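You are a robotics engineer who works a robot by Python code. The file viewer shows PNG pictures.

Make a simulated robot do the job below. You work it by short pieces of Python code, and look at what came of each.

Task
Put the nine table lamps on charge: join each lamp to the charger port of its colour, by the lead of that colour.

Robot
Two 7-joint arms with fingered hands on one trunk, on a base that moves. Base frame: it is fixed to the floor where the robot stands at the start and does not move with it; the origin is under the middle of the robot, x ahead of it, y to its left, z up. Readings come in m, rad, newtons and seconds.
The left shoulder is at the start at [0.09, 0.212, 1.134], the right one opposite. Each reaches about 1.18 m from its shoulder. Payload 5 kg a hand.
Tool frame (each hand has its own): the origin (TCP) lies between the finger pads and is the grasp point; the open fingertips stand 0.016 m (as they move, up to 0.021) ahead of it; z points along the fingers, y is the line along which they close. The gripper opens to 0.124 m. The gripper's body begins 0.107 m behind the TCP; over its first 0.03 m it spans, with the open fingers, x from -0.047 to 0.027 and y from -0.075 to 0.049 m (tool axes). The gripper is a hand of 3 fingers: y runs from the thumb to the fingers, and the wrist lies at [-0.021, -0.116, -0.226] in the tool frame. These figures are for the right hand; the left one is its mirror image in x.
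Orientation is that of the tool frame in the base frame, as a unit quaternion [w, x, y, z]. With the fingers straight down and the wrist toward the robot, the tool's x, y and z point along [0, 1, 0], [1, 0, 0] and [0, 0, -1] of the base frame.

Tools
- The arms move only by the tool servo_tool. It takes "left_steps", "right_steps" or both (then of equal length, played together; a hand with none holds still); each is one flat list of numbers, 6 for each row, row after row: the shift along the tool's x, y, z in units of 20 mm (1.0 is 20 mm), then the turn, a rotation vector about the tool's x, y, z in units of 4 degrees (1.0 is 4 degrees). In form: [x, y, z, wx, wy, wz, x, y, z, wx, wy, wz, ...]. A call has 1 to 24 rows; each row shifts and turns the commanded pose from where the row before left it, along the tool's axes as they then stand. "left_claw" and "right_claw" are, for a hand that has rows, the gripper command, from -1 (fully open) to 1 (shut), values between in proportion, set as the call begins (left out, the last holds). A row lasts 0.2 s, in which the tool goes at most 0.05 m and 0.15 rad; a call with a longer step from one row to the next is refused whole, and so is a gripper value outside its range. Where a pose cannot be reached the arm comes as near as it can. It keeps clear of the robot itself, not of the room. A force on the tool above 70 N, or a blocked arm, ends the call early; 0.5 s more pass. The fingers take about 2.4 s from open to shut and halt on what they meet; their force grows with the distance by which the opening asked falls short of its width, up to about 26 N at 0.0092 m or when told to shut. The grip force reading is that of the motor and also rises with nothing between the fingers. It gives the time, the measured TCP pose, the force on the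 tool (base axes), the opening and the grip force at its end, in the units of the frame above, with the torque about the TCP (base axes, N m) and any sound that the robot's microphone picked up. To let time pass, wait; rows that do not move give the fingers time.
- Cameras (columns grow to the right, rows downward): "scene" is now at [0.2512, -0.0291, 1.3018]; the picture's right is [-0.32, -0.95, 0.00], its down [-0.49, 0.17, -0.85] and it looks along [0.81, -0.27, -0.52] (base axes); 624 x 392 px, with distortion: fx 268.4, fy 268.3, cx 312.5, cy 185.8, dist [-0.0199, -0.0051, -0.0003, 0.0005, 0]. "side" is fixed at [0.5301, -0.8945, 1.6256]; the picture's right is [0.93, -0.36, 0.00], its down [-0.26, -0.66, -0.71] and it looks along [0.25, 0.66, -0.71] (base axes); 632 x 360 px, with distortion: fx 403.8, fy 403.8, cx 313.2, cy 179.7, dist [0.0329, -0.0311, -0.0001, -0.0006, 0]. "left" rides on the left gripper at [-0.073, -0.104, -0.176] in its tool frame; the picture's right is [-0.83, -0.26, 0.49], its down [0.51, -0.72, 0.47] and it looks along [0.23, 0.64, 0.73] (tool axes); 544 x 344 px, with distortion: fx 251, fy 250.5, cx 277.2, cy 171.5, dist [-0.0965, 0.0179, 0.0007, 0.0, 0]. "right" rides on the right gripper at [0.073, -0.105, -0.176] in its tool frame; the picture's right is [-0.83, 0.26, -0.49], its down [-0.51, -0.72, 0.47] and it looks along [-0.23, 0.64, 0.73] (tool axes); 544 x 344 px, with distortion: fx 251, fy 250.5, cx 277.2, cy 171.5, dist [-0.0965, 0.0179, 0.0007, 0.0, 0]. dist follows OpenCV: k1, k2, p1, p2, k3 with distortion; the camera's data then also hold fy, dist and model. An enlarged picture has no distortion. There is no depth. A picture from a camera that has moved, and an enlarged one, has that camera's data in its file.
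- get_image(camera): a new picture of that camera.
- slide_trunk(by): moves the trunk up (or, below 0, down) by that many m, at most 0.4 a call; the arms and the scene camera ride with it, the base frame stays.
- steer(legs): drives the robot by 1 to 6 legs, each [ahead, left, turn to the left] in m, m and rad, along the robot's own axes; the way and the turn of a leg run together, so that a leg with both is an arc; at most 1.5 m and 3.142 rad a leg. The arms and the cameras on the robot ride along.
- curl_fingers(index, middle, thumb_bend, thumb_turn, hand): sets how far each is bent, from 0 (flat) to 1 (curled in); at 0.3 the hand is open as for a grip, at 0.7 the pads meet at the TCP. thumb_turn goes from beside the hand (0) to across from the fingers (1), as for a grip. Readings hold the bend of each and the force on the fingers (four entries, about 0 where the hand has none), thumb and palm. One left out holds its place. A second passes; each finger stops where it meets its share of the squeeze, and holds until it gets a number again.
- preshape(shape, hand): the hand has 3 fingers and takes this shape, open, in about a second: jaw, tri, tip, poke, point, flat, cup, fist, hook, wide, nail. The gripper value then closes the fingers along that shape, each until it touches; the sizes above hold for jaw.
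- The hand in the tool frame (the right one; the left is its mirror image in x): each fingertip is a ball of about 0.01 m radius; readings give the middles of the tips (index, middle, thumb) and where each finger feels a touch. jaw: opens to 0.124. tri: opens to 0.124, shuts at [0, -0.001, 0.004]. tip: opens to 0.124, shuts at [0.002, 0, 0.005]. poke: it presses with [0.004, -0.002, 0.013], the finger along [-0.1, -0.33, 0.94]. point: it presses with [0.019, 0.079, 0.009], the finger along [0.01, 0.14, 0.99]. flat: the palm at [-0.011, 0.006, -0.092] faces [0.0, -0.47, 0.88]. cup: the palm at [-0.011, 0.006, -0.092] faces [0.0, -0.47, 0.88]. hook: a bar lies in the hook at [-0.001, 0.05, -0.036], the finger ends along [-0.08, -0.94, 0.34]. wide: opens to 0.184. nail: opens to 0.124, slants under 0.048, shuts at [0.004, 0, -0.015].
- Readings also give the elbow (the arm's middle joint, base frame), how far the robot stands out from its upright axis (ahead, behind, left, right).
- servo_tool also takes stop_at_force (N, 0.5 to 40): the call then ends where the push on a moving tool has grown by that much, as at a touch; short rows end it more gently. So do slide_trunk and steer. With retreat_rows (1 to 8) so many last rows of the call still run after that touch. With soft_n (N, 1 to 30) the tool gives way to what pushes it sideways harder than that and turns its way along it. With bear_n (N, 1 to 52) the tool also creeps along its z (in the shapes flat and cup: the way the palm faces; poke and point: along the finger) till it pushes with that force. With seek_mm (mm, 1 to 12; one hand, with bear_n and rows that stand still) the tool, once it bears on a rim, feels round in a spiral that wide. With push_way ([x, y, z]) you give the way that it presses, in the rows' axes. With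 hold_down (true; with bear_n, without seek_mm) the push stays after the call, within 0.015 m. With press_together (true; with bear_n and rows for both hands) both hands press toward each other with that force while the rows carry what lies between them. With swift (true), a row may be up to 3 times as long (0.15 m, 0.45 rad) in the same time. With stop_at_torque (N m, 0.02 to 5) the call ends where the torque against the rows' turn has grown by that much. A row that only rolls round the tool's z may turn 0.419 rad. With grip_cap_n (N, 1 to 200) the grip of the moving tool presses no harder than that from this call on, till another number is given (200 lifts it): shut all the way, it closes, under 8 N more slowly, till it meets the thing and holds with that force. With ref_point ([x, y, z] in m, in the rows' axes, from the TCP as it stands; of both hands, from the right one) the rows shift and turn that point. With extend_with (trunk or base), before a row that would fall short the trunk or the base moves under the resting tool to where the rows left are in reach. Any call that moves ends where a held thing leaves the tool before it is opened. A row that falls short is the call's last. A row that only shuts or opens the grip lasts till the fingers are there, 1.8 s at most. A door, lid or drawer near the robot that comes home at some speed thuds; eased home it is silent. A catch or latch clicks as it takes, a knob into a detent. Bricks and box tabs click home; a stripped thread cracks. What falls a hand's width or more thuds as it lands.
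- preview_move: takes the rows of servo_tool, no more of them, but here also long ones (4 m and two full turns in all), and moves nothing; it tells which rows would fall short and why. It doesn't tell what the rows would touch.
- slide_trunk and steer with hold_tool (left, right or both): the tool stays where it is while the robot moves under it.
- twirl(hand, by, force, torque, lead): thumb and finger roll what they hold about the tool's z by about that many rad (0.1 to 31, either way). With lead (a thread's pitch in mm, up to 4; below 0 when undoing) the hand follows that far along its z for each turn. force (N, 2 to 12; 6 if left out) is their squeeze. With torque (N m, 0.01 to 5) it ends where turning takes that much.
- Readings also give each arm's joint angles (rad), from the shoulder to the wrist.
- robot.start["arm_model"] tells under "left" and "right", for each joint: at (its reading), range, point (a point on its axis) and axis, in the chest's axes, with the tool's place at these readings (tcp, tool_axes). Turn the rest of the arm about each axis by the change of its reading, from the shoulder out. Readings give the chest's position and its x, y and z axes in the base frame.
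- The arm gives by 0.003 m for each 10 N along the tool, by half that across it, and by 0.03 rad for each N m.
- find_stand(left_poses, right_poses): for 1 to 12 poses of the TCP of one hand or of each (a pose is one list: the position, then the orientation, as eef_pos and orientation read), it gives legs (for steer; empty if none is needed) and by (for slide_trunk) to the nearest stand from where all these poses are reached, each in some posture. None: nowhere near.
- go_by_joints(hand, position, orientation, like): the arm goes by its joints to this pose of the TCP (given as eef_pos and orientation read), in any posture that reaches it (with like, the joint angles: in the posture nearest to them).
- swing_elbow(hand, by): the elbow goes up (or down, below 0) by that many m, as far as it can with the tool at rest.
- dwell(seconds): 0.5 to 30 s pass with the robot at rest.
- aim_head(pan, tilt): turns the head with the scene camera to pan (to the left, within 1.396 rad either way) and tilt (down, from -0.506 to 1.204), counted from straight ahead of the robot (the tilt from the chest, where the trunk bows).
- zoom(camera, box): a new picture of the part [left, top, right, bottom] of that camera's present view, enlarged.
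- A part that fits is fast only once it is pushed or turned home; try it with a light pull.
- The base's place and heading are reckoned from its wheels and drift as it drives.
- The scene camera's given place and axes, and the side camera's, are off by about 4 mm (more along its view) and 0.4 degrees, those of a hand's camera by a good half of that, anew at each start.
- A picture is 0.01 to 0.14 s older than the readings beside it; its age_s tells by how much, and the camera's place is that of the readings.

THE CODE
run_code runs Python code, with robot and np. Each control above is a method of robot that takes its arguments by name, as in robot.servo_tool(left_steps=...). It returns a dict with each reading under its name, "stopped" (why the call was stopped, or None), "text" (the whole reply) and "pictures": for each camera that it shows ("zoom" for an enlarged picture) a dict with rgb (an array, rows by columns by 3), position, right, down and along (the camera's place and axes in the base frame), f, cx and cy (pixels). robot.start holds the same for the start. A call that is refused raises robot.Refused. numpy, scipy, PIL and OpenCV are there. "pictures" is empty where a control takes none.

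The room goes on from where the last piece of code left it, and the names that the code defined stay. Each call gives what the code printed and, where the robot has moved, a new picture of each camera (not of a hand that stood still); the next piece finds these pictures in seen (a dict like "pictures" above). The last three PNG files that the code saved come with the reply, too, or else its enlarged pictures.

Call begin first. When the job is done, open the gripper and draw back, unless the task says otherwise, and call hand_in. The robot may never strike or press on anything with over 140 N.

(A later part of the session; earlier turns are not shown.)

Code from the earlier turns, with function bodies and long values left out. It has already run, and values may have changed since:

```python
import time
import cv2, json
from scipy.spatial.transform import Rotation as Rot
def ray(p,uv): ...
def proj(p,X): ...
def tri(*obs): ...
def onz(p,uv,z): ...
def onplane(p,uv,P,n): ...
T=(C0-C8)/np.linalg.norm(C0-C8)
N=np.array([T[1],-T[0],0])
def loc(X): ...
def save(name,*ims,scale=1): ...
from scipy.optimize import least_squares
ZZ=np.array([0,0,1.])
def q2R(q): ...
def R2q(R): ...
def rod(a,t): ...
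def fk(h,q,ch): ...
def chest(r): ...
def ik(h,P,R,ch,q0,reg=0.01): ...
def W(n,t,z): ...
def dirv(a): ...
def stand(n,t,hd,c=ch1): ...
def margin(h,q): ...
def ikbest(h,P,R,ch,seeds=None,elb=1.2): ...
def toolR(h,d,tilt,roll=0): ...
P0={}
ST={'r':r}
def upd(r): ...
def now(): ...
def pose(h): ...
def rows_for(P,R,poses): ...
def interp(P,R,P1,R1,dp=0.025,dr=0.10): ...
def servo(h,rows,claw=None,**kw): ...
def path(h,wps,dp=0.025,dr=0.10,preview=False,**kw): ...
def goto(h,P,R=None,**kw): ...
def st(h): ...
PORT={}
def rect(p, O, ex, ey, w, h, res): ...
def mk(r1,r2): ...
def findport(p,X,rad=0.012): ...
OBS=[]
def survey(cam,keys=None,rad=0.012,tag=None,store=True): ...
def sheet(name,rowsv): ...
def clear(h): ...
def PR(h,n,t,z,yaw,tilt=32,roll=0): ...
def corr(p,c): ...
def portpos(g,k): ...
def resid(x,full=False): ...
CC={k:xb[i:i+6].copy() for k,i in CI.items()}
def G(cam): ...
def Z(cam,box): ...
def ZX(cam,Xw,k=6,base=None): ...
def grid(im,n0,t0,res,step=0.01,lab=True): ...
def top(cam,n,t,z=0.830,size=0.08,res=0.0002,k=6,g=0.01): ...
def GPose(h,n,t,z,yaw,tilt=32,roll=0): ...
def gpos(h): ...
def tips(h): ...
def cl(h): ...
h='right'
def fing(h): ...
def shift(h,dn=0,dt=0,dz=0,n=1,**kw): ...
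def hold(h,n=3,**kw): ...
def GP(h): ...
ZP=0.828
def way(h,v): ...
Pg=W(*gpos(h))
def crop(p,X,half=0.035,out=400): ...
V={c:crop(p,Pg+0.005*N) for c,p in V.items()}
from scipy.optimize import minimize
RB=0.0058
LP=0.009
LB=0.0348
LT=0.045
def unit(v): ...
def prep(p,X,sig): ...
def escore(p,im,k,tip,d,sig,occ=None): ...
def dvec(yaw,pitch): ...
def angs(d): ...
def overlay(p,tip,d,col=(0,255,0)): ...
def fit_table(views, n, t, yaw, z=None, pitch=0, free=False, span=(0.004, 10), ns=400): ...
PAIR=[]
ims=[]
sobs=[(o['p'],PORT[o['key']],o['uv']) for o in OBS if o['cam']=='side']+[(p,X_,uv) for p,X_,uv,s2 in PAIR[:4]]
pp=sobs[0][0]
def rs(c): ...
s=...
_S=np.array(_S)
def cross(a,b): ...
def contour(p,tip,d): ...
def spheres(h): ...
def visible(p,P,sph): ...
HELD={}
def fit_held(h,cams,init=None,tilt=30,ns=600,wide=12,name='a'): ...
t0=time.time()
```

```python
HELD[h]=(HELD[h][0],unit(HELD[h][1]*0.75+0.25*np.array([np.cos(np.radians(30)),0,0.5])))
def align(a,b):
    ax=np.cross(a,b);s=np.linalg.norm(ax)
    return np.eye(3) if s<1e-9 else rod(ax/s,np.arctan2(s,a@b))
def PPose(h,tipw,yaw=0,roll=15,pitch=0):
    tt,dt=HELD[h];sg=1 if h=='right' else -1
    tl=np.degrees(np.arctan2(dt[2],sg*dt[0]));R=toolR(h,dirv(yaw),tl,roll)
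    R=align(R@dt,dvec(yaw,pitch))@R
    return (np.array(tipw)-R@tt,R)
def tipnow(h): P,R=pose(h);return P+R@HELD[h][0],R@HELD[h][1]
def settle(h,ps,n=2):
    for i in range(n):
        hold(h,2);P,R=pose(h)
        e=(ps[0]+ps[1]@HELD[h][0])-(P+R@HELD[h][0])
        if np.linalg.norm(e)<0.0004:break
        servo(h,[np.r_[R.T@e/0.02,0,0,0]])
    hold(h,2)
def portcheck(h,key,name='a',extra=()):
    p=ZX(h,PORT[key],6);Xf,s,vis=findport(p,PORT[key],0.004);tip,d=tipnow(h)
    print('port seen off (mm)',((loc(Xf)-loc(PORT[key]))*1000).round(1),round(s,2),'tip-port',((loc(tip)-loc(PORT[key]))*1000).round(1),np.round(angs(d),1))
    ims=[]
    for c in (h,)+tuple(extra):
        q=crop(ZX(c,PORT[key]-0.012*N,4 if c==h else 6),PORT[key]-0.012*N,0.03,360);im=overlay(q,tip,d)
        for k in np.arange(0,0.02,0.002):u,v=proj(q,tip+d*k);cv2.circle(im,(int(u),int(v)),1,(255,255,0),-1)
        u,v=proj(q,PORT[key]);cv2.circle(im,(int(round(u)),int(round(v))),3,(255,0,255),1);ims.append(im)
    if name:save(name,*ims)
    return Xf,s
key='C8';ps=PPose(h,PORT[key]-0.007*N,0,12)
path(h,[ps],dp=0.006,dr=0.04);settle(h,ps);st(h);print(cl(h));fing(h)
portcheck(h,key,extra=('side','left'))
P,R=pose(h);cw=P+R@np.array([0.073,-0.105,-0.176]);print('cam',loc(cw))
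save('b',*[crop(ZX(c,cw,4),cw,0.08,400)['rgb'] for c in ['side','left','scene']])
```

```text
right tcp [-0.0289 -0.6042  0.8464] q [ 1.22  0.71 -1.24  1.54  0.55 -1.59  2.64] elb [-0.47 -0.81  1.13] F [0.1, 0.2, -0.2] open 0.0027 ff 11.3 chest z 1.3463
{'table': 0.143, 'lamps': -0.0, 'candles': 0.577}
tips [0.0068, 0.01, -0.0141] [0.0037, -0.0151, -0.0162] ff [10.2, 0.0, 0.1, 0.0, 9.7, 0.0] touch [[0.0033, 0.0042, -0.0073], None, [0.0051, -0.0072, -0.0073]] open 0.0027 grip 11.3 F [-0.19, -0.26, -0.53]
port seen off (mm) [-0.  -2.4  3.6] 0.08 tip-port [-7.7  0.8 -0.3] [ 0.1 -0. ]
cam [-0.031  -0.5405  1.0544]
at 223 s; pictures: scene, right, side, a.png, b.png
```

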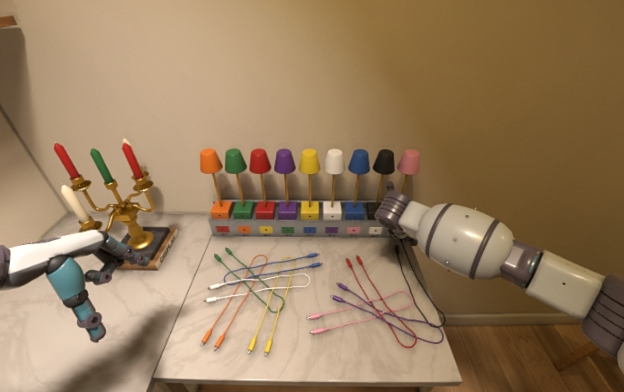

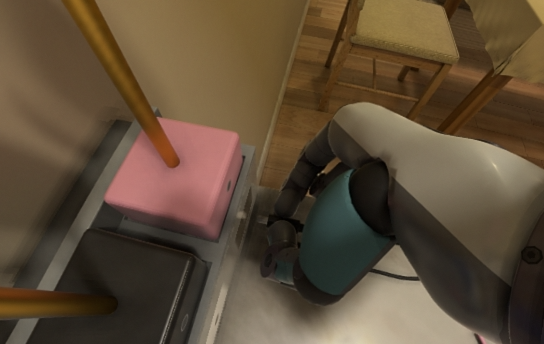

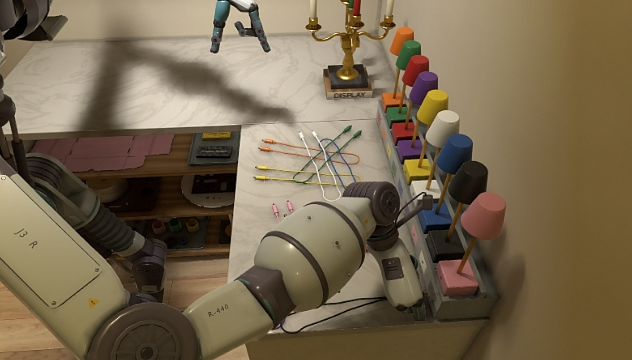

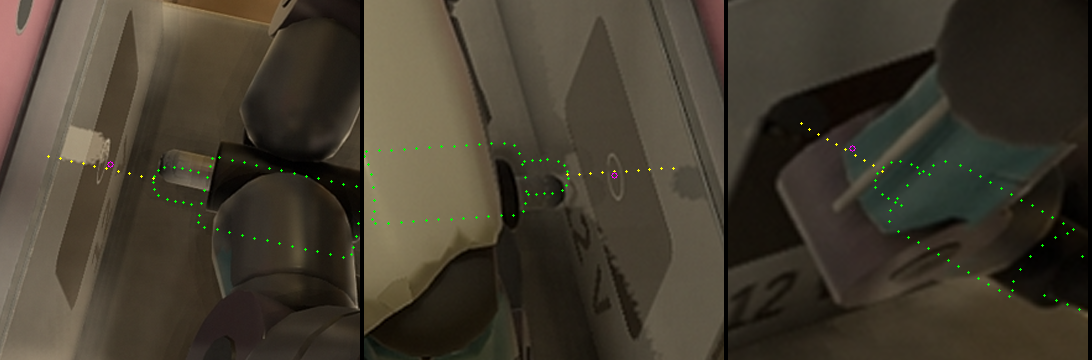

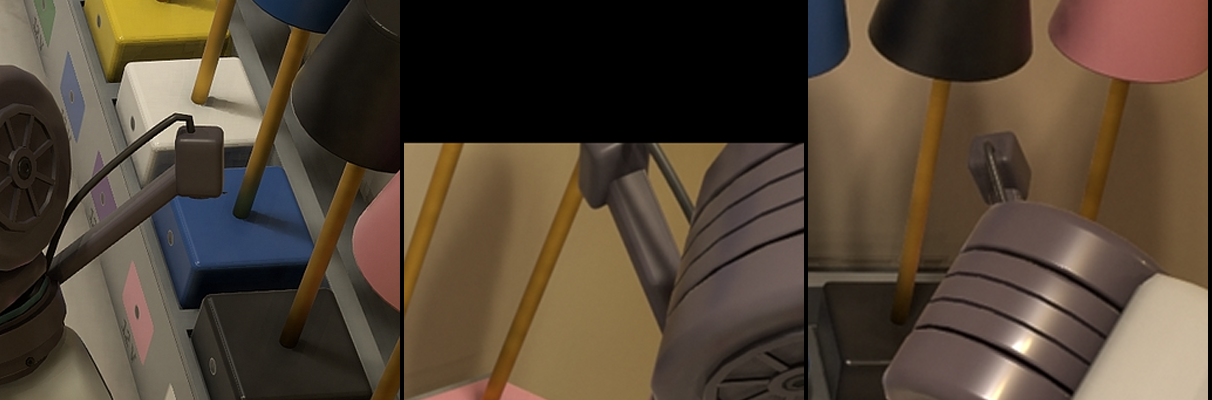

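```python
vw=fit_held('right',['right','side'],name='a')
upd(robot.dwell(seconds=4))
vw=fit_held('right',['right','side'],name='b');fing(h)
```

```text
held: along 23.5 mm, off 0.5 -1.1 mm, yaw -4.5, droop -5.2 deg; tip [-0.0073 -0.6043  0.8584] [0.4 0.6] 52.2
held: along 23.7 mm, off 0.7 -0.7 mm, yaw -5.1, droop -9.2 deg; tip [-0.008  -0.6043  0.8586] [0.2 4.6] 52.7
tips [0.0055, 0.0097, -0.0137] [0.0029, -0.0147, -0.0154] ff [11.3, 0.0, 0.0, 0.0, 10.4, 0.0] touch [[0.0028, 0.0034, -0.0078], None, [0.0049, -0.0073, -0.0091]] open 0.0028 grip 12.0 F [-0.1, -0.09, -0.19]
at 227 s; pictures: scene, side, a.png, b.png
```

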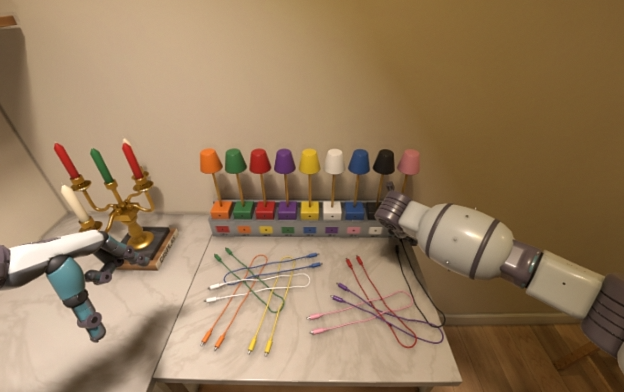

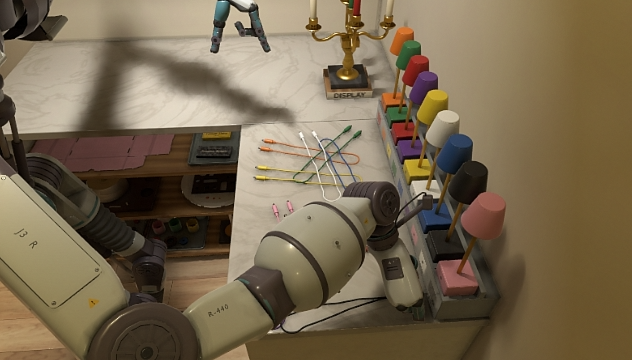

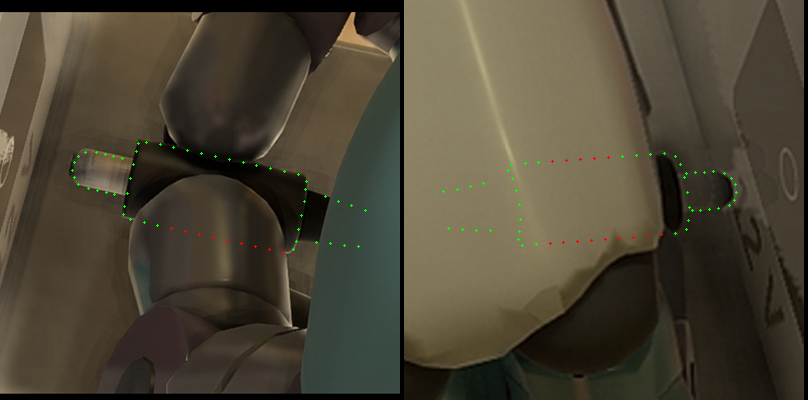

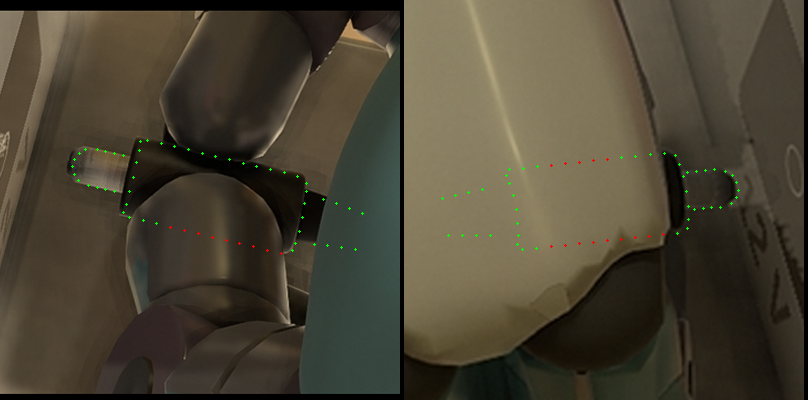

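```python
MOUNT={}
r=hold(h,1);print(list(r['pictures']),list(robot.get_image(camera='right').keys()))
for hh in ['right','left']:
    p=robot.start['pictures'][hh];P=np.array(robot.start[hh+'_eef_pos']);R=q2R(robot.start[hh+'_orientation'])
    print(R.T@(p['position']-P),R.T@np.stack([p['right'],p['down'],p['along']],1))
for i in range(4):
    r=shift(h,dn=0.0002*(-1)**i);hold(h,2);p=robot.get_image(camera=h)['pictures'][h];P,R=pose(h);print(loc(P),R.T@(p['position']-P),(R.T@np.stack([p['right'],p['down'],p['along']],1))[:,2])
```

```text
[] ['stopped', 'text', 'taken', 'pictures']
[ 0.0743 -0.1045 -0.1756] [[-0.831  -0.506  -0.2312]
 [ 0.2611 -0.7217  0.6412]
 [-0.4912  0.4725  0.7318]]
[-0.0743 -0.1034 -0.1752] [[-0.8295  0.5068  0.2344]
 [-0.2614 -0.7234  0.6391]
 [ 0.4934  0.4689  0.7326]]
[-0.0289 -0.6042  0.8464] [ 0.0743 -0.1044 -0.1754] [-0.233   0.6404  0.7319]
[-0.0285 -0.6063  0.8458] [ 0.0724 -0.1061 -0.1772] [-0.2324  0.6395  0.7329]
[-0.0285 -0.6063  0.8459] [ 0.0724 -0.1061 -0.1772] [-0.2323  0.6394  0.7329]
[-0.0285 -0.6063  0.8458] [ 0.0725 -0.1062 -0.1773] [-0.2323  0.6395  0.7329]
at 230 s; pictures: scene, side
```

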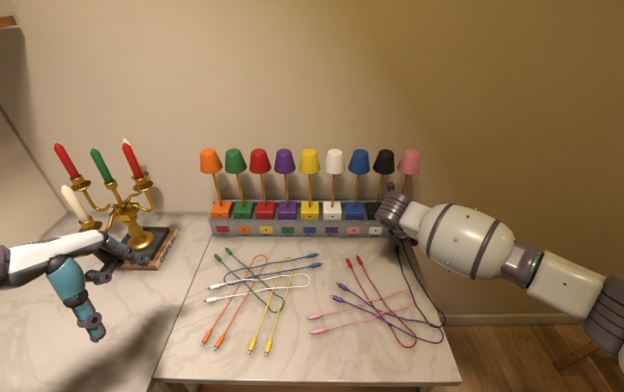

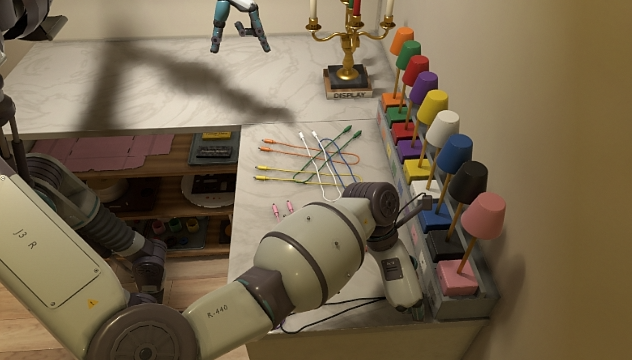

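```python
MP={'right':np.array([0.0733,-0.105,-0.1762]),'left':np.array([-0.0733,-0.105,-0.1762])}
def orth(M): U,_,Vt=np.linalg.svd(M);return U@Vt
_M=orth(np.array([[-0.8302,-0.5064,-0.2328],[0.2612,-0.7226,0.6400],[-0.4923,0.4707,0.7324]]))
MR={'right':_M,'left':np.diag([-1,1,1])@_M@np.diag([-1,1,1])}
def campose(h):
    p=robot.get_image(camera=h)['pictures'][h];R=orth(np.stack([p['right'],p['down'],p['along']],1))@MR[h].T
    return np.array(p['position'])-R@MP[h],R
L=[]
for i in range(8):
    r=shift(h,dn=-0.003*(-1)**i);r=hold(h,3);P,R=pose(h);Pc,Rc=campose(h);Pf,Rf,_=fk(h,r[h+'_joint angles'],chest(r))
    L.append(np.r_[loc(P),loc(Pc),loc(Pf)]);print((L[-1]*1000).round(1),(Rot.from_matrix(R.T@Rc).as_rotvec()*1000).round(1))
L=np.array(L)*1000;print(L[::2].std(0),L[1::2].std(0),L.mean(0))
```

```text
[ -31.3 -604.6  847.3  -32.8 -604.3  846.6  -31.2 -603.8  846.8] [ 1.4  0.9 -0. ]
[ -29.7 -605.   847.3  -29.3 -605.2  846.6  -29.  -604.   846.7] [-0.8  0.8 -1.3]
[ -32.4 -604.7  845.8  -31.6 -604.7  846.3  -31.8 -603.6  846.8] [ 1.6  1.4 -0.6]
[ -30.4 -605.1  846.7  -29.7 -604.6  846.5  -29.  -604.3  846.3] [2.5 0.4 0.5]
[ -32.2 -604.6  847.   -31.8 -605.1  847.1  -31.3 -604.2  846.5] [ 0.6  2.6 -1.1]
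[ -30.4 -605.2  846.6  -29.2 -605.8  845.8  -28.7 -604.7  846.8] [1.2 1.  0.5]
[ -32.2 -605.2  846.1  -32.4 -604.9  845.7  -31.2 -603.1  845.8] [-1.   1.5 -1.2]
[ -30.7 -605.1  846.8  -29.2 -604.4  847.   -29.2 -604.7  846. ] [ 0.4 -0.2 -0.4]
[0.4276 0.227  0.6185 0.4762 0.3122 0.5129 0.2655 0.3718 0.3945] [0.3695 0.0733 0.2693 0.1987 0.5202 0.4286 0.1776 0.2853 0.3053] [ -31.1706 -604.9489  846.7     -30.7434 -604.8674  846.4407  -30.1564 -604.0557  846.4762]
at 240 s; pictures: scene, side
```

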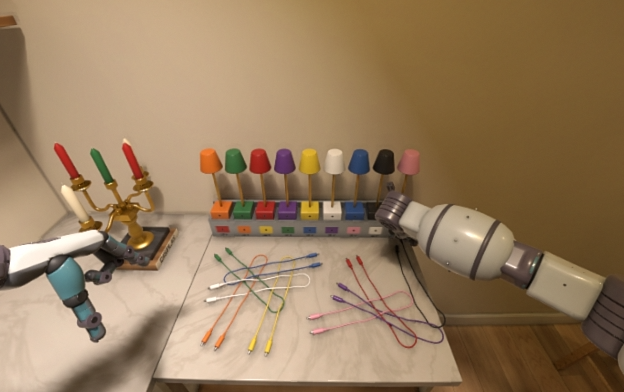

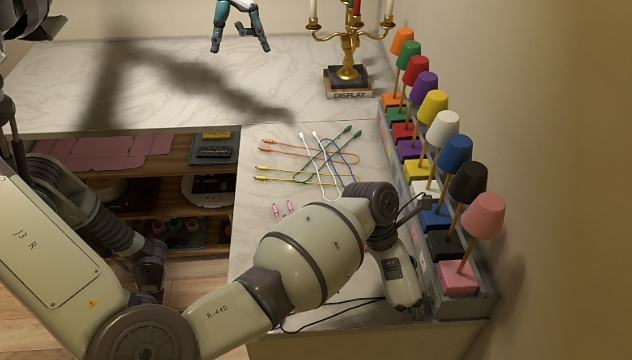

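```python
ST['fix']={}
def upd(r):
    if 'right_eef_pos' in r: ST['r']=r;ST['fix']={}
    return r
def rawpose(h): r=ST['r'];return np.array(r[h+'_eef_pos']),q2R(r[h+'_orientation'])
def fix(h):
    if h not in ST['fix']:
        P,R=rawpose(h);Pc,Rc=campose(h);ST['fix'][h]=((P+Pc)/2,orth(R+Rc))
    return ST['fix'][h]
def pose(h): return ST['fix'][h] if h in ST['fix'] else rawpose(h)
def camfix(p,cam):
    if cam in MP:
        P,R=fix(cam);p=dict(p);p['position']=P+R@MP[cam];p['right'],p['down'],p['along']=(R@MR[cam]).T
    return corr(p,CC[cam])
def G(cam): return camfix(robot.get_image(camera=cam)['pictures'][cam],cam)
def Z(cam,box): return camfix(robot.zoom(camera=cam,box=[float(b) for b in box])['pictures']['zoom'],cam)
def settle(h,ps,n=3,ref=None,tol=0.0006):
    ref=HELD[h][0] if ref is None else ref
    for i in range(n):
        hold(h,2);P,R=fix(h)
        e=(ps[0]+ps[1]@ref)-(P+R@ref)
        if np.linalg.norm(e)<tol:return
        servo(h,[np.r_[R.T@e*(0.9 if i==0 else 0.7)/0.02,0,0,0]])
    hold(h,2);fix(h)
fix(h);vw=fit_held('right',['right','side'],name='b')
ps=PPose(h,PORT[key]-0.004*N,0,12);path(h,[ps],dp=0.004,dr=0.04);settle(h,ps)
portcheck(h,key,extra=('side',))
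```

```text
held: along 23.2 mm, off 0.1 -0.7 mm, yaw -4.1, droop -7.7 deg; tip [-0.0094 -0.6046  0.8585] [-0.5  2.9] 56.5
port seen off (mm) [ 0.  -1.5  0.2] 0.05 tip-port [-3.1 -0.5  1.5] [-0.5  0.4]
at 244 s; pictures: scene, right, side, b.png, a.png
```

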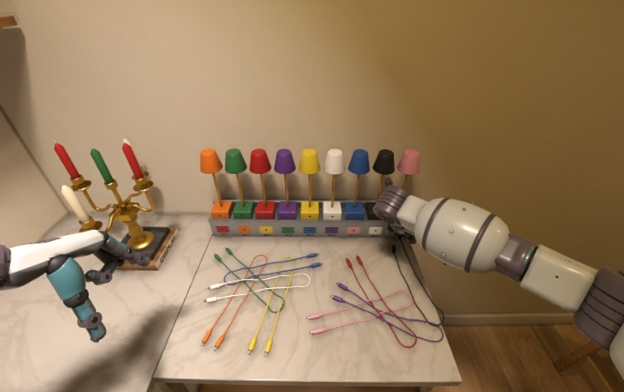

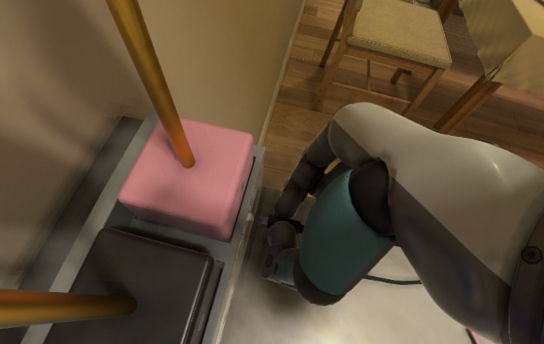

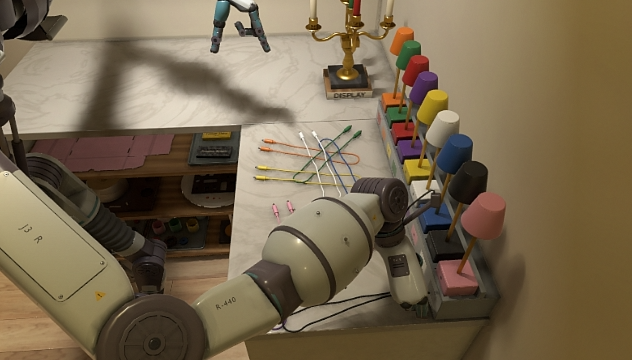

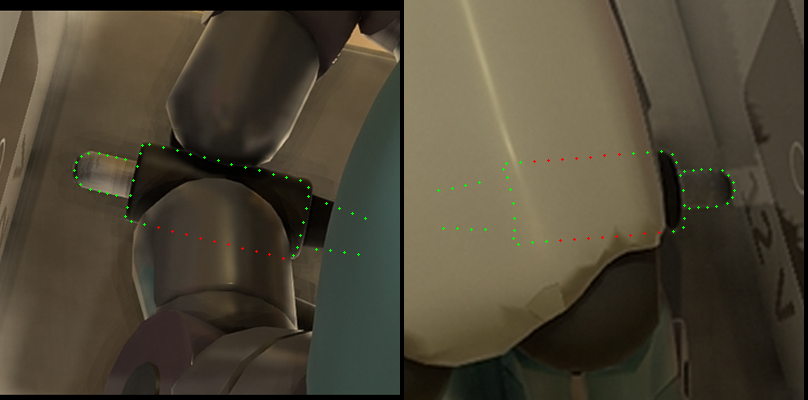

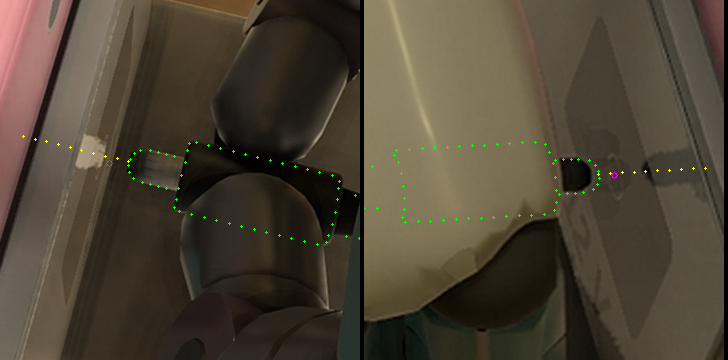

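```python
def rel(h,key):
    fix(h);tip,d=tipnow(h);return ((loc(tip)-loc(PORT[key]))*1000).round(1)
def Floc(h):
    r=ST['r'];F=np.array(r.get(h+'_mean force',r[h+'_wrist_force']));return np.array([F@N,F@T,F[2]]).round(1)
def sounds(r): return [l for l in r['text'].split('\n') if any(w in l.lower() for w in ('sound','click','thud','heard','crack'))]
def step(h,key,dn=0,dt=0,dz=0):
    P,R=pose(h);d=R.T@(dn*N+dt*T+dz*ZZ)/0.02
    r=servo(h,[np.r_[d,0,0,0]]+[[0]*6]*4)
    print(rel(h,key),'F',Floc(h),'ff',r[h+'_finger forces'][0],r[h+'_finger forces'][4],r[h+'_opening'],sounds(r),r['stopped'] or '');return r
step(h,key,0,0.0003,-0.0008)
for i in range(10):
    step(h,key,0.0015)
    if Floc(h)[0]<-5:break
portcheck(h,key,extra=('side',))
```

```text
[-4.5 -0.2 -0.1] F [-0.5  0.2  0.3] ff 11.4 10.5 0.0026 [] 
[-3.1  0.2 -0.2] F [ 0.  -0.4 -0.2] ff 11.4 10.5 0.0026 [] 
[-2.1 -0.3  0.2] F [-0.1 -0.  -0.1] ff 11.3 10.5 0.0026 [] 
[ 1.   0.7 -0.3] F [-0.2 -0.1 -0.3] ff 11.5 10.4 0.0026 [] 
[ 1.7 -0.5 -0.5] F [-1.1 -0.2 -0.2] ff 11.6 10.8 0.0026 [] 
[ 4.3  0.2 -0.2] F [-1.6  0.  -0.3] ff 13.8 13.9 0.0019 [] 
[ 5.   0.4 -0.4] F [-1.8  1.2 -0. ] ff 22.2 22.4 0.0015 [] 
[ 6.5 -0.4  0.2] F [-2.7  0.3 -0.7] ff 22.9 23.8 0.0016 [] 
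[ 7.2 -0.1 -0.2] F [-3.1  1.4 -0.1] ff 22.5 24.7 0.0015 [] 
[ 7.4 -0.3 -0.4] F [-7.1  2.1 -0.5] ff 22.7 25.1 0.0015 [] 
port seen off (mm) [-0.  -1.4 -3.9] 0.12 tip-port [ 7.4 -0.3 -0.4] [-0.3 -0.2]
at 257 s; pictures: scene, right, side, a.png
```

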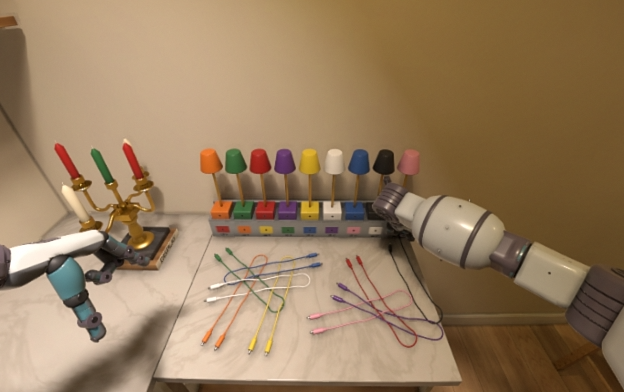

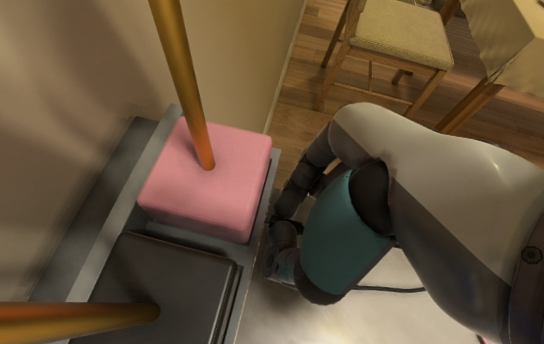

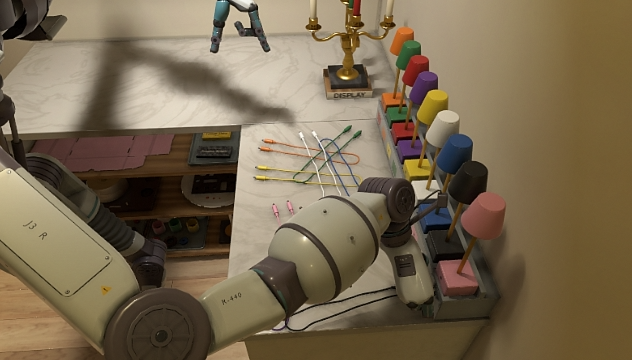

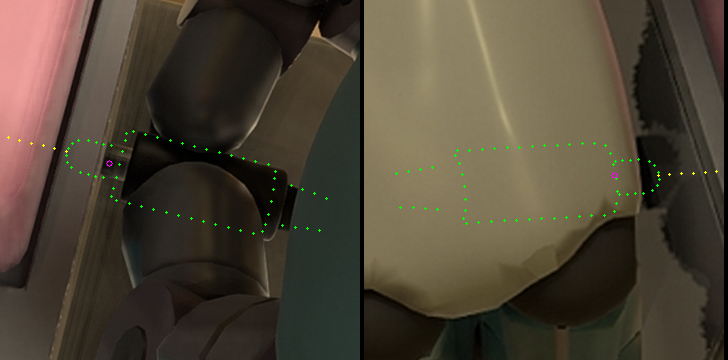

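```python
fing(h)
for i in range(10):
    r=step(h,key,0.001,0.0002 if Floc(h)[1]>1.5 else 0)
    if Floc(h)[0]<-15 or sounds(r):break
fing(h);portcheck(h,key,extra=('left',));print(r['text'][-300:])
```

```text
tips [0.0055, 0.0102, -0.0135] [0.003, -0.0138, -0.0158] ff [22.7, 0.1, 0.0, 0.0, 25.1, 0.0] touch [[0.0034, 0.0033, -0.0062], None, [0.0028, -0.0081, -0.0078]] open 0.0015 grip 26.0 F [-6.14, 4.05, -0.52]
[ 7.5  0.3 -0.9] F [-8.   1.4 -0.2] ff 23.1 24.6 0.0015 [] 
[10.5  0.5 -0.2] F [-5.7  1.9 -0.6] ff 22.7 24.8 0.0015 [] 
[10.6  0.5 -0.3] F [-5.8  1.  -0.3] ff 23.0 24.5 0.0015 ['heard: snap'] 
tips [0.0055, 0.0102, -0.0135] [0.003, -0.0138, -0.0158] ff [23.0, 0.0, 0.0, 0.0, 24.5, 0.0] touch [[0.0029, 0.0035, -0.0061], None, [0.0024, -0.0082, -0.0079]] open 0.0015 grip 25.7 F [-5.29, 2.67, -0.27]
port seen off (mm) [ 0.   2.8 -2.6] 0.17 tip-port [10.6  0.5 -0.3] [-0.4 -0.2]
el left (down, up): [-0.526, 0.038]
robot x, y, heading: [0.2113, -0.0623, -0.287]
stands out: [0.836, 0.26, 0.768, 0.573]
chest position: [0.2262, -0.0672, 1.348]
chest axes: [[0.9255, -0.2752, -0.2604], [0.285, 0.9585, -0.0001], [0.2496, -0.0741, 0.9655]]
head pan, tilt: [0.002, 0.621]
heard: snap
at 260 s; pictures: scene, side, a.png
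```

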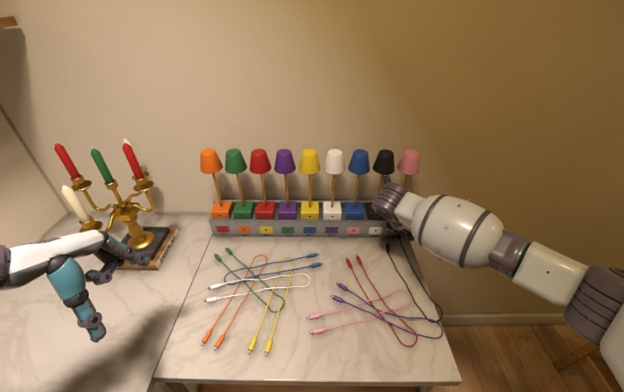

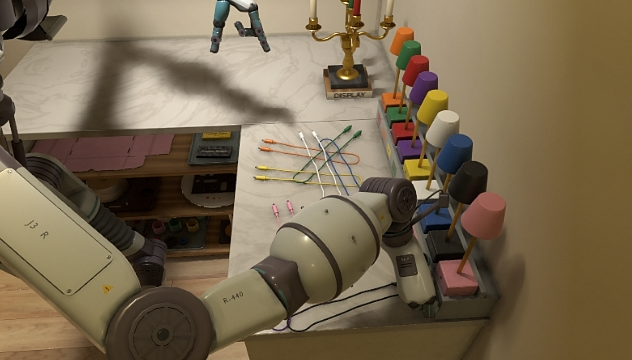

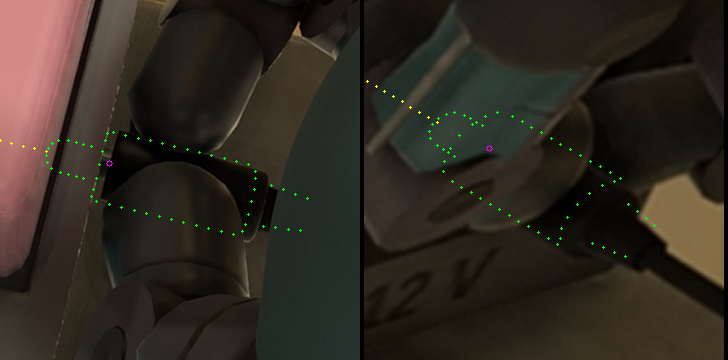

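```python
r=step(h,key,0.001)
for i in range(8):
    r=step(h,key,-0.001)
    if Floc(h)[0]>1.2:break
r=step(h,key,0.0005)
r=hold(h,6,claw=0.66);fing(h);print(sounds(r))
r=shift(h,dn=-0.012,dz=0.025,n=5);print(sounds(r));r=shift(h,dn=-0.05,dz=0.03,n=4)
path(h,[GPose(h,-0.15,-0.62,0.93,40,25)]);hold(h)
X_=PORT[key]-0.015*N
save('a',*[crop(ZX(c,X_,k),X_,0.04,400)['rgb'] for c,k in [('right',4),('left',6),('side',6),('scene',6)]])
```

```text
[10.9  0.2 -0.9] F [-5.9  2.4 -0.4] ff 22.5 25.2 0.0015 [] 
[10.9  0.3 -0.9] F [-3.8  1.4 -0.2] ff 22.8 24.8 0.0015 [] 
[10.7  0.3 -1. ] F [-1.   0.7 -0.1] ff 22.7 24.5 0.0015 [] 
[10.5  0.6 -0.9] F [ 1.6  0.5 -1.4] ff 22.6 24.8 0.0012 [] 
[10.4  0.6 -0.9] F [ 1.8  0.5 -1.6] ff 22.5 24.9 0.0012 [] 
tips [0.0051, 0.0205, -0.0143] [0.0017, -0.0209, -0.0165] ff [0.0, 0.0, 0.0, 0.0, 0.0, 0.1] touch None open 0.022 grip 0.1 F [0.4, 0.21, -0.07]
[]
[]
at 273 s; pictures: scene, right, side, a.png
```

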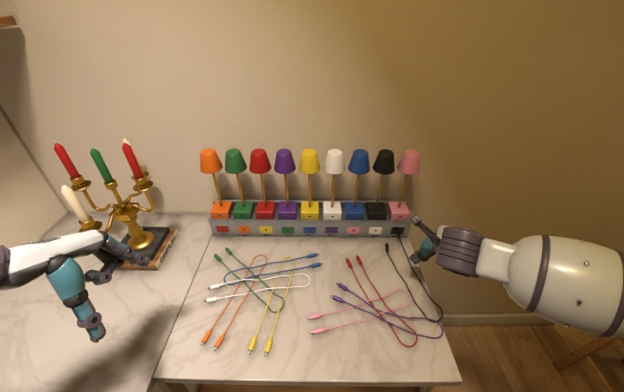

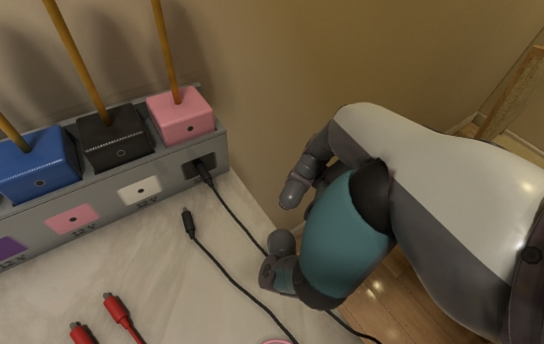

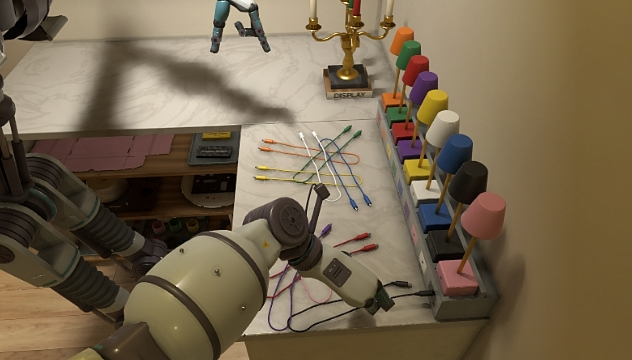

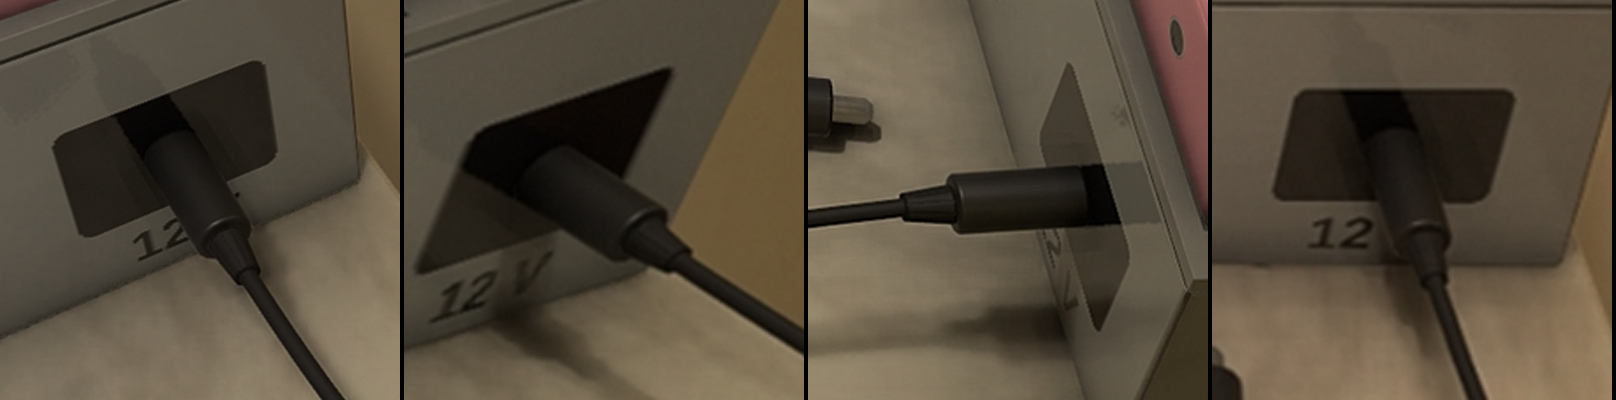

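```python
def mosaic(cam='scene',n0=-0.215,t0=-0.29,hn=0.5,wt=0.86,res=0.0008,z=0.825,k=4,g=0.05):
    base=G(cam);H,Wd=base['rgb'].shape[:2];w=int(wt/res);hh=int(hn/res);O=W(n0,t0,z)
    xs=(np.arange(w)-(w-1)/2)*res;ys=(np.arange(hh)-(hh-1)/2)*res
    Gd=(O-xs[None,:,None]*T-ys[:,None,None]*N).reshape(-1,3);uv=proj(base,Gd)
    out=rect(base,O,-T,-N,w,hh,res).reshape(-1,3);bw=Wd/k;bh=H/k
    lo=np.maximum(uv.min(0),0);hi=np.minimum(uv.max(0),[Wd,H]);bestd=np.full(len(Gd),9.)
    nx=int(np.ceil((hi[0]-lo[0])/bw/0.93));ny=int(np.ceil((hi[1]-lo[1])/bh/0.93))
    for l in np.linspace(lo[0],hi[0]-bw,nx):
        for t in np.linspace(lo[1],hi[1]-bh,ny):
            p=Z(cam,[l,t,l+bw,t+bh]);q=proj(p,Gd);h2,w2=p['rgb'].shape[:2]
            dd=np.maximum(abs(q[:,0]/(w2-1)-.5),abs(q[:,1]/(h2-1)-.5));m=(dd<0.5)&(dd<bestd)
            im=cv2.remap(cv2.GaussianBlur(p['rgb'],(0,0),0.5),q[:,0].reshape(hh,w).astype(np.float32),q[:,1].reshape(hh,w).astype(np.float32),cv2.INTER_LINEAR).reshape(-1,3)
            out[m]=im[m];bestd[m]=dd[m]
    return grid(out.reshape(hh,w,3),n0,t0,res,g)
HOME={'right':PR('right',-0.33,-0.80,1.10,70,20),'left':PR('left',-0.42,0.13,1.12,-80,20)}
def home(h):
    P,R=pose(h);l=loc(P)
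    wp=[(W(min(l[0],-0.12),l[1],max(l[2],0.98)),R)] if l[2]<0.97 else []
    return path(h,wp+[HOME[h]])
home('right');home('left');st('right');st('left');print(cl('left'))
upd(robot.aim_head(pan=0,tilt=0.75));save('m',mosaic())
```

```text
right tcp [-0.33   -0.8018  1.1021] q [ 1.3   1.88 -1.24  2.26  1.22 -0.67  1.09] elb [-0.88 -1.    1.41] F [-0.2, -0.9, -0.2] open 0.0219 ff 0.1 chest z 1.3468
left tcp [-0.4215  0.1277  1.1227] q [ 1.12  2.09 -1.13  2.42  1.46 -0.47  0.81] elb [-0.95  0.33  1.49] F [0.4, 0.4, -0.3] open 0.1188 ff 0.1 chest z 1.3468
{'table': 0.412, 'lamps': 0.506, 'candles': 0.28}
at 279 s; pictures: scene, right, left, side, m.png
```

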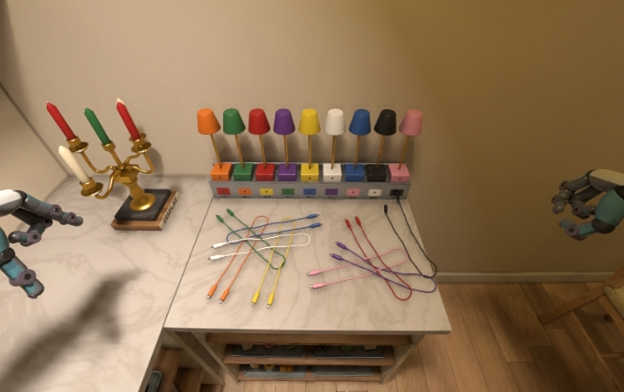

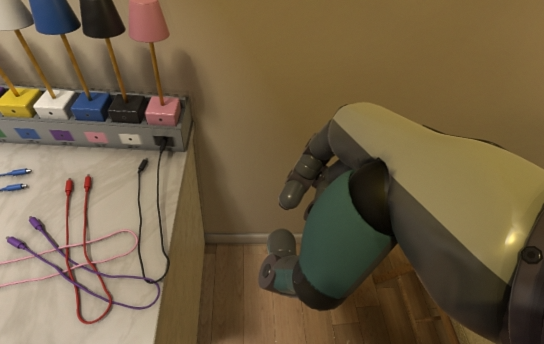

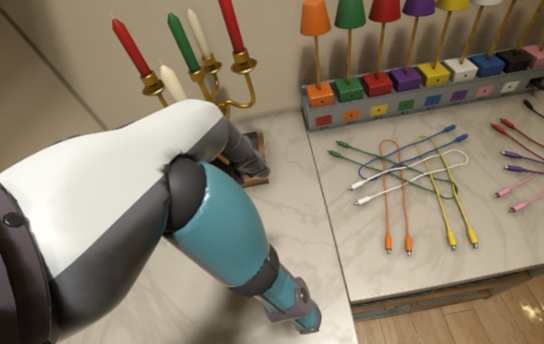

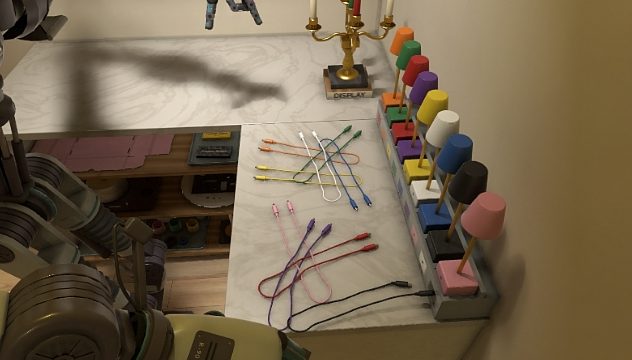

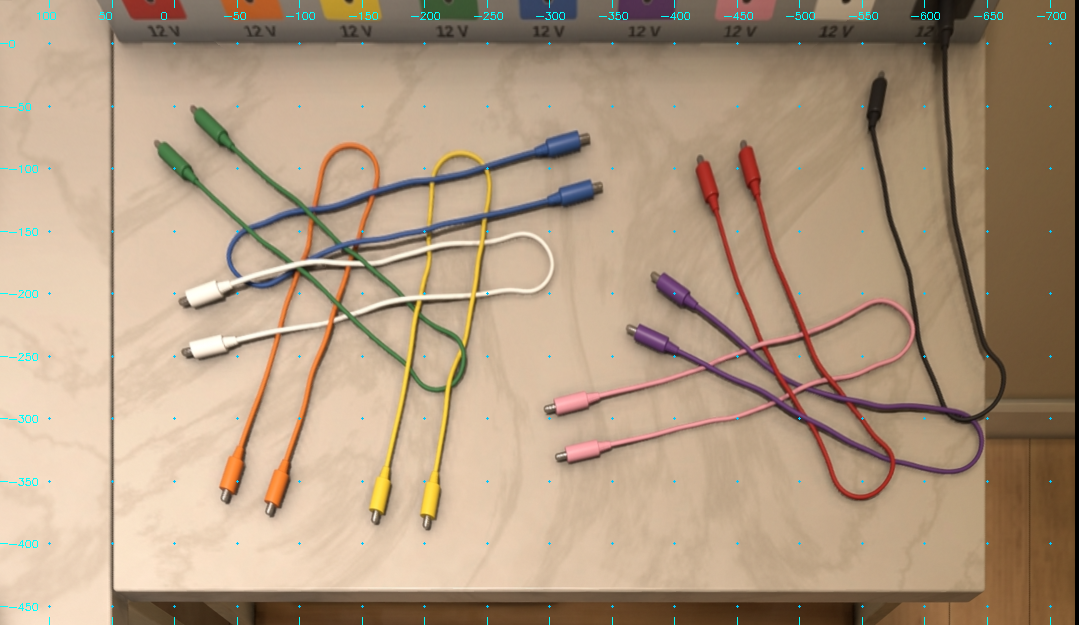

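```python
r=upd(robot.swing_elbow(hand='left',by=-0.17));st('left')
ch=chest(ST['r'])
for k in ['C0','C1','C2','C3','L2']:
  for roll in [20,33]:
    R=toolR('right',N,30,roll);P=PORT[k]-0.014*N+0.005*ZZ-R@GP('right')
    q,e1,e2=ikbest('right',P,R,ch,seeds=[[1.2,0.5,-1.4,1.2,0.5,-1.3,2.3]]);print(k,roll,q.round(2),round(e1,4),round(e2,3),loc(fk('right',q,ch)[2][3]).round(2),margin('right',q).min().round(2))
def clear(h):
    r=ST['r'];p,R,pts=fk(h,r[h+'_joint angles'],chest(r))
    segs=[(pts[2],pts[3],0.07),(pts[3],pts[4],0.07),(pts[4],pts[5],0.07),(pts[5],pts[6],0.05),(p+R@MP[h],)*2+(0.02,)]
    tab=lam=can=shf=9
    for a,b,rad in segs:
        for s in np.linspace(0,1,6):
            n,t,z=loc(a+(b-a)*s)
            tab=min(tab,z-0.822-rad)
            lam=min(lam,np.linalg.norm([max(0,-n),max(0,t-0.05,-0.65-t),max(0,z-1.145)])-rad)
            can=min(can,np.linalg.norm([max(0,np.hypot(n+0.065,t-0.25)-0.13),max(0,z-1.23)])-rad)
            shf=min(shf,np.linalg.norm([max(0,0.46-t),max(0,1.47-z)])-rad,0.67-t-rad)
    return dict(table=round(tab,3),lamps=round(lam,3),candles=round(can,3),shelf=round(shf,3))
def locate(n,t,yaw,cams=('scene',),name='a',span=(0.006,15),z=None):
    Xw=W(n,t,ZP);vs=[crop(ZX(c,Xw),Xw,0.045,260) for c in cams]
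    tip,d,s=fit_table(vs,n,t,yaw,z=z,span=span,ns=800);m=loc(tip-d*0.022);y=angs(d)[0]
    y=yaw+(y-yaw+180)%360-180
    print('plug middle',m[:2],'yaw %.1f score %.0f'%(y,s))
    ims=[overlay(v,tip,d) for v in vs]
    if name:save(name,*ims)
    return m[0],m[1],y
def hyaw(h):
    R=pose(h)[1];y=R[:,1];d=np.cross(ZZ,y) if h=='right' else np.cross(y,ZZ);a=angs(unit(d))[0]
    c=90 if h=='right' else -90
    return c+(a-c+180)%360-180
def yawpath(h,a,b):
    # a,b = (n,t,z,yaw,tilt,roll): waypoints that keep the turn's sense
    k=max(1,int(np.ceil(abs(b[3]-a[3])/30)));a=np.array(a,float);b=np.array(b,float)
    return [GPose(h,*(a+(b-a)*i/k)) for i in range(1,k+1)]
def cur(h):
    P,R=pose(h);y=hyaw(h);sg=1 if h=='right' else -1;d=dirv(y)
    return np.r_[gpos(h),y,np.degrees(np.arcsin(R[:,2]@d)),np.degrees(np.arcsin(-R[2,1]))]
def go(h,*pts,**kw):
    a=cur(h);w=[]
    for b in pts:
        b=list(b)+list(a[len(b):]);w+=yawpath(h,a,b);a=np.array(b,float)
    return path(h,w,**kw)
def elbow_up(h,zmin=1.15):
    z=ST['r'][h+'_elbow'][2]
    if z<zmin-0.02: upd(robot.swing_elbow(hand=h,by=float(zmin-z)))
def hover(h,n,t,yaw,tilt=37,back=0.0025,z=0.87,claw=0.66):
    if ST['r'][h+'_shape']!='nail': upd(robot.preshape(shape='nail',hand=h))
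    n,t,_=loc(W(n,t,0)-dirv(yaw)*back)
    c=cur(h);zz=max(0.94,z)
    pre=[(c[0],c[1],zz)] if c[2]<zz-0.01 else []
    r=go(h,*pre,(min(n,-0.09),t,zz,yaw,tilt,0),claw=claw)
    elbow_up(h);go(h,(n,t,z,yaw,tilt,0),dp=0.015);st(h);print(cl(h));return n,t,yaw,tilt
def descend(h,n,t,yaw,tilt,side=0.0):
    sg=1 if h=='right' else -1
    ps=GPose(h,n,t,0.847,yaw,tilt);path(h,[ps],dp=0.008);settle(h,ps,ref=GP(h),tol=0.001)
    if side:
        r=path(h,[GPose(h,n,t,0.8395,yaw,tilt)],dp=0.001,stop_at_force=4)
        n,t,_=loc(W(n,t,0)+dirv(yaw+90*sg)*side)
        shift(h,*( (W(n,t,0)-W(*gpos(h)))@np.stack([N,T],1) ),0,n=max(2,int(side/0.003)))
    r=shift(h,dz=0.826-gpos(h)[2],n=int((gpos(h)[2]-0.826)/0.0012),stop_at_force=3.5)
    hold(h,2);print('down at',gpos(h));fing(h)
    return gpos(h)[2]
def views(h,name='b',cams=None):
    Pg=W(*gpos(h));save(name,*[crop(ZX(c,Pg,4 if c==h else 6),Pg,0.045,340)['rgb'] for c in (cams or [h,'side','scene'])])
def grab(h,lift=0.02):
    r=hold(h,8,claw=1,grip_cap_n=5,bear_n=3,push_way=way(h,-ZZ))
    shift(h,dz=0.008,n=2)
    for cap in [12,18,26]: r=hold(h,3,claw=1,grip_cap_n=cap)
    fing(h)
    if lift>0.008: shift(h,dz=lift-0.008,n=3)
    hold(h,2);return ST['r'][h+'_finger forces'][0]>3
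h='right';n,t,y=locate(-0.112,-0.426,17,cams=('scene','right'))
A=hover(h,n,t,y);descend(h,*A,side=0.02);views(h)
```

```text
left tcp [-0.4212  0.1279  1.1223] q [ 1.94  2.02 -1.7   2.42  1.41 -0.88  0.72] elb [-0.98  0.34  1.32] F [0.3, -0.3, 0.1] open 0.1188 ff 0.0 chest z 1.3497
C0 20 [ 1.42 -0.38 -1.56  0.6   0.67 -1.41  2.95] 0.0075 0.044 [-0.4  -0.31  1.17] 0.02
C0 33 [ 1.2  -0.36 -0.98  0.72  0.18 -1.42  2.81] 0.0 0.001 [-0.43 -0.33  1.1 ] 0.04
C1 20 [ 1.22 -0.26 -1.13  0.83  0.2  -1.6   2.79] 0.0 0.0 [-0.41 -0.37  1.1 ] 0.15
C1 33 [ 1.14 -0.17 -1.02  0.99  0.24 -1.51  2.81] 0.0 0.0 [-0.42 -0.41  1.06] 0.19
C2 20 [ 1.2  -0.07 -1.16  1.07  0.27 -1.66  2.8 ] 0.0 0.0 [-0.4  -0.46  1.07] 0.2
C2 33 [ 1.12 -0.01 -1.04  1.18  0.3  -1.54  2.8 ] 0.0 0.0 [-0.42 -0.49  1.05] 0.2
C3 20 [ 1.18  0.09 -1.17  1.23  0.31 -1.67  2.79] 0.0 0.0 [-0.4  -0.53  1.07] 0.21
C3 33 [ 1.09  0.14 -1.03  1.32  0.35 -1.55  2.78] 0.0 0.0 [-0.42 -0.56  1.04] 0.22
L2 20 [ 1.27 -0.05 -1.17  1.13  0.34 -1.73  2.8 ] 0.0 0.0 [-0.38 -0.47  1.1 ] 0.2
L2 33 [ 1.19  0.01 -1.05  1.24  0.37 -1.62  2.81] 0.0 0.0 [-0.4  -0.5   1.07] 0.19
plug middle [-0.1143 -0.4263] yaw 16.6 score 43
MISS right 0.0042 0.007 []
right tcp [-0.1114 -0.4252  0.8564] q [ 1.2   0.6  -1.48  1.84  0.15 -1.72  2.76] elb [-0.45 -0.77  1.1 ] F [0.5, 0.1, 0.4] open 0.0219 ff 0.1 chest z 1.3461
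{'table': 0.116, 'lamps': 0.168, 'candles': 0.448, 'shelf': 0.862}
STOPPED stopped in row 9 (right hand): the force on the tool changed by as much as was asked; the commanded pose now lies on the row's line, as far along as t
down at [-0.1209 -0.4101  0.8332]
tips [0.0051, 0.0205, -0.0143] [0.0032, -0.0213, -0.0163] ff [0.0, 0.1, 0.0, 0.0, 1.0, 0.0] touch [None, None, [-0.0023, -0.024, -0.0054]] open 0.0215 grip 0.2 F [-0.58, -0.78, 0.8]
at 300 s; pictures: scene, right, side, a.png, b.png
```

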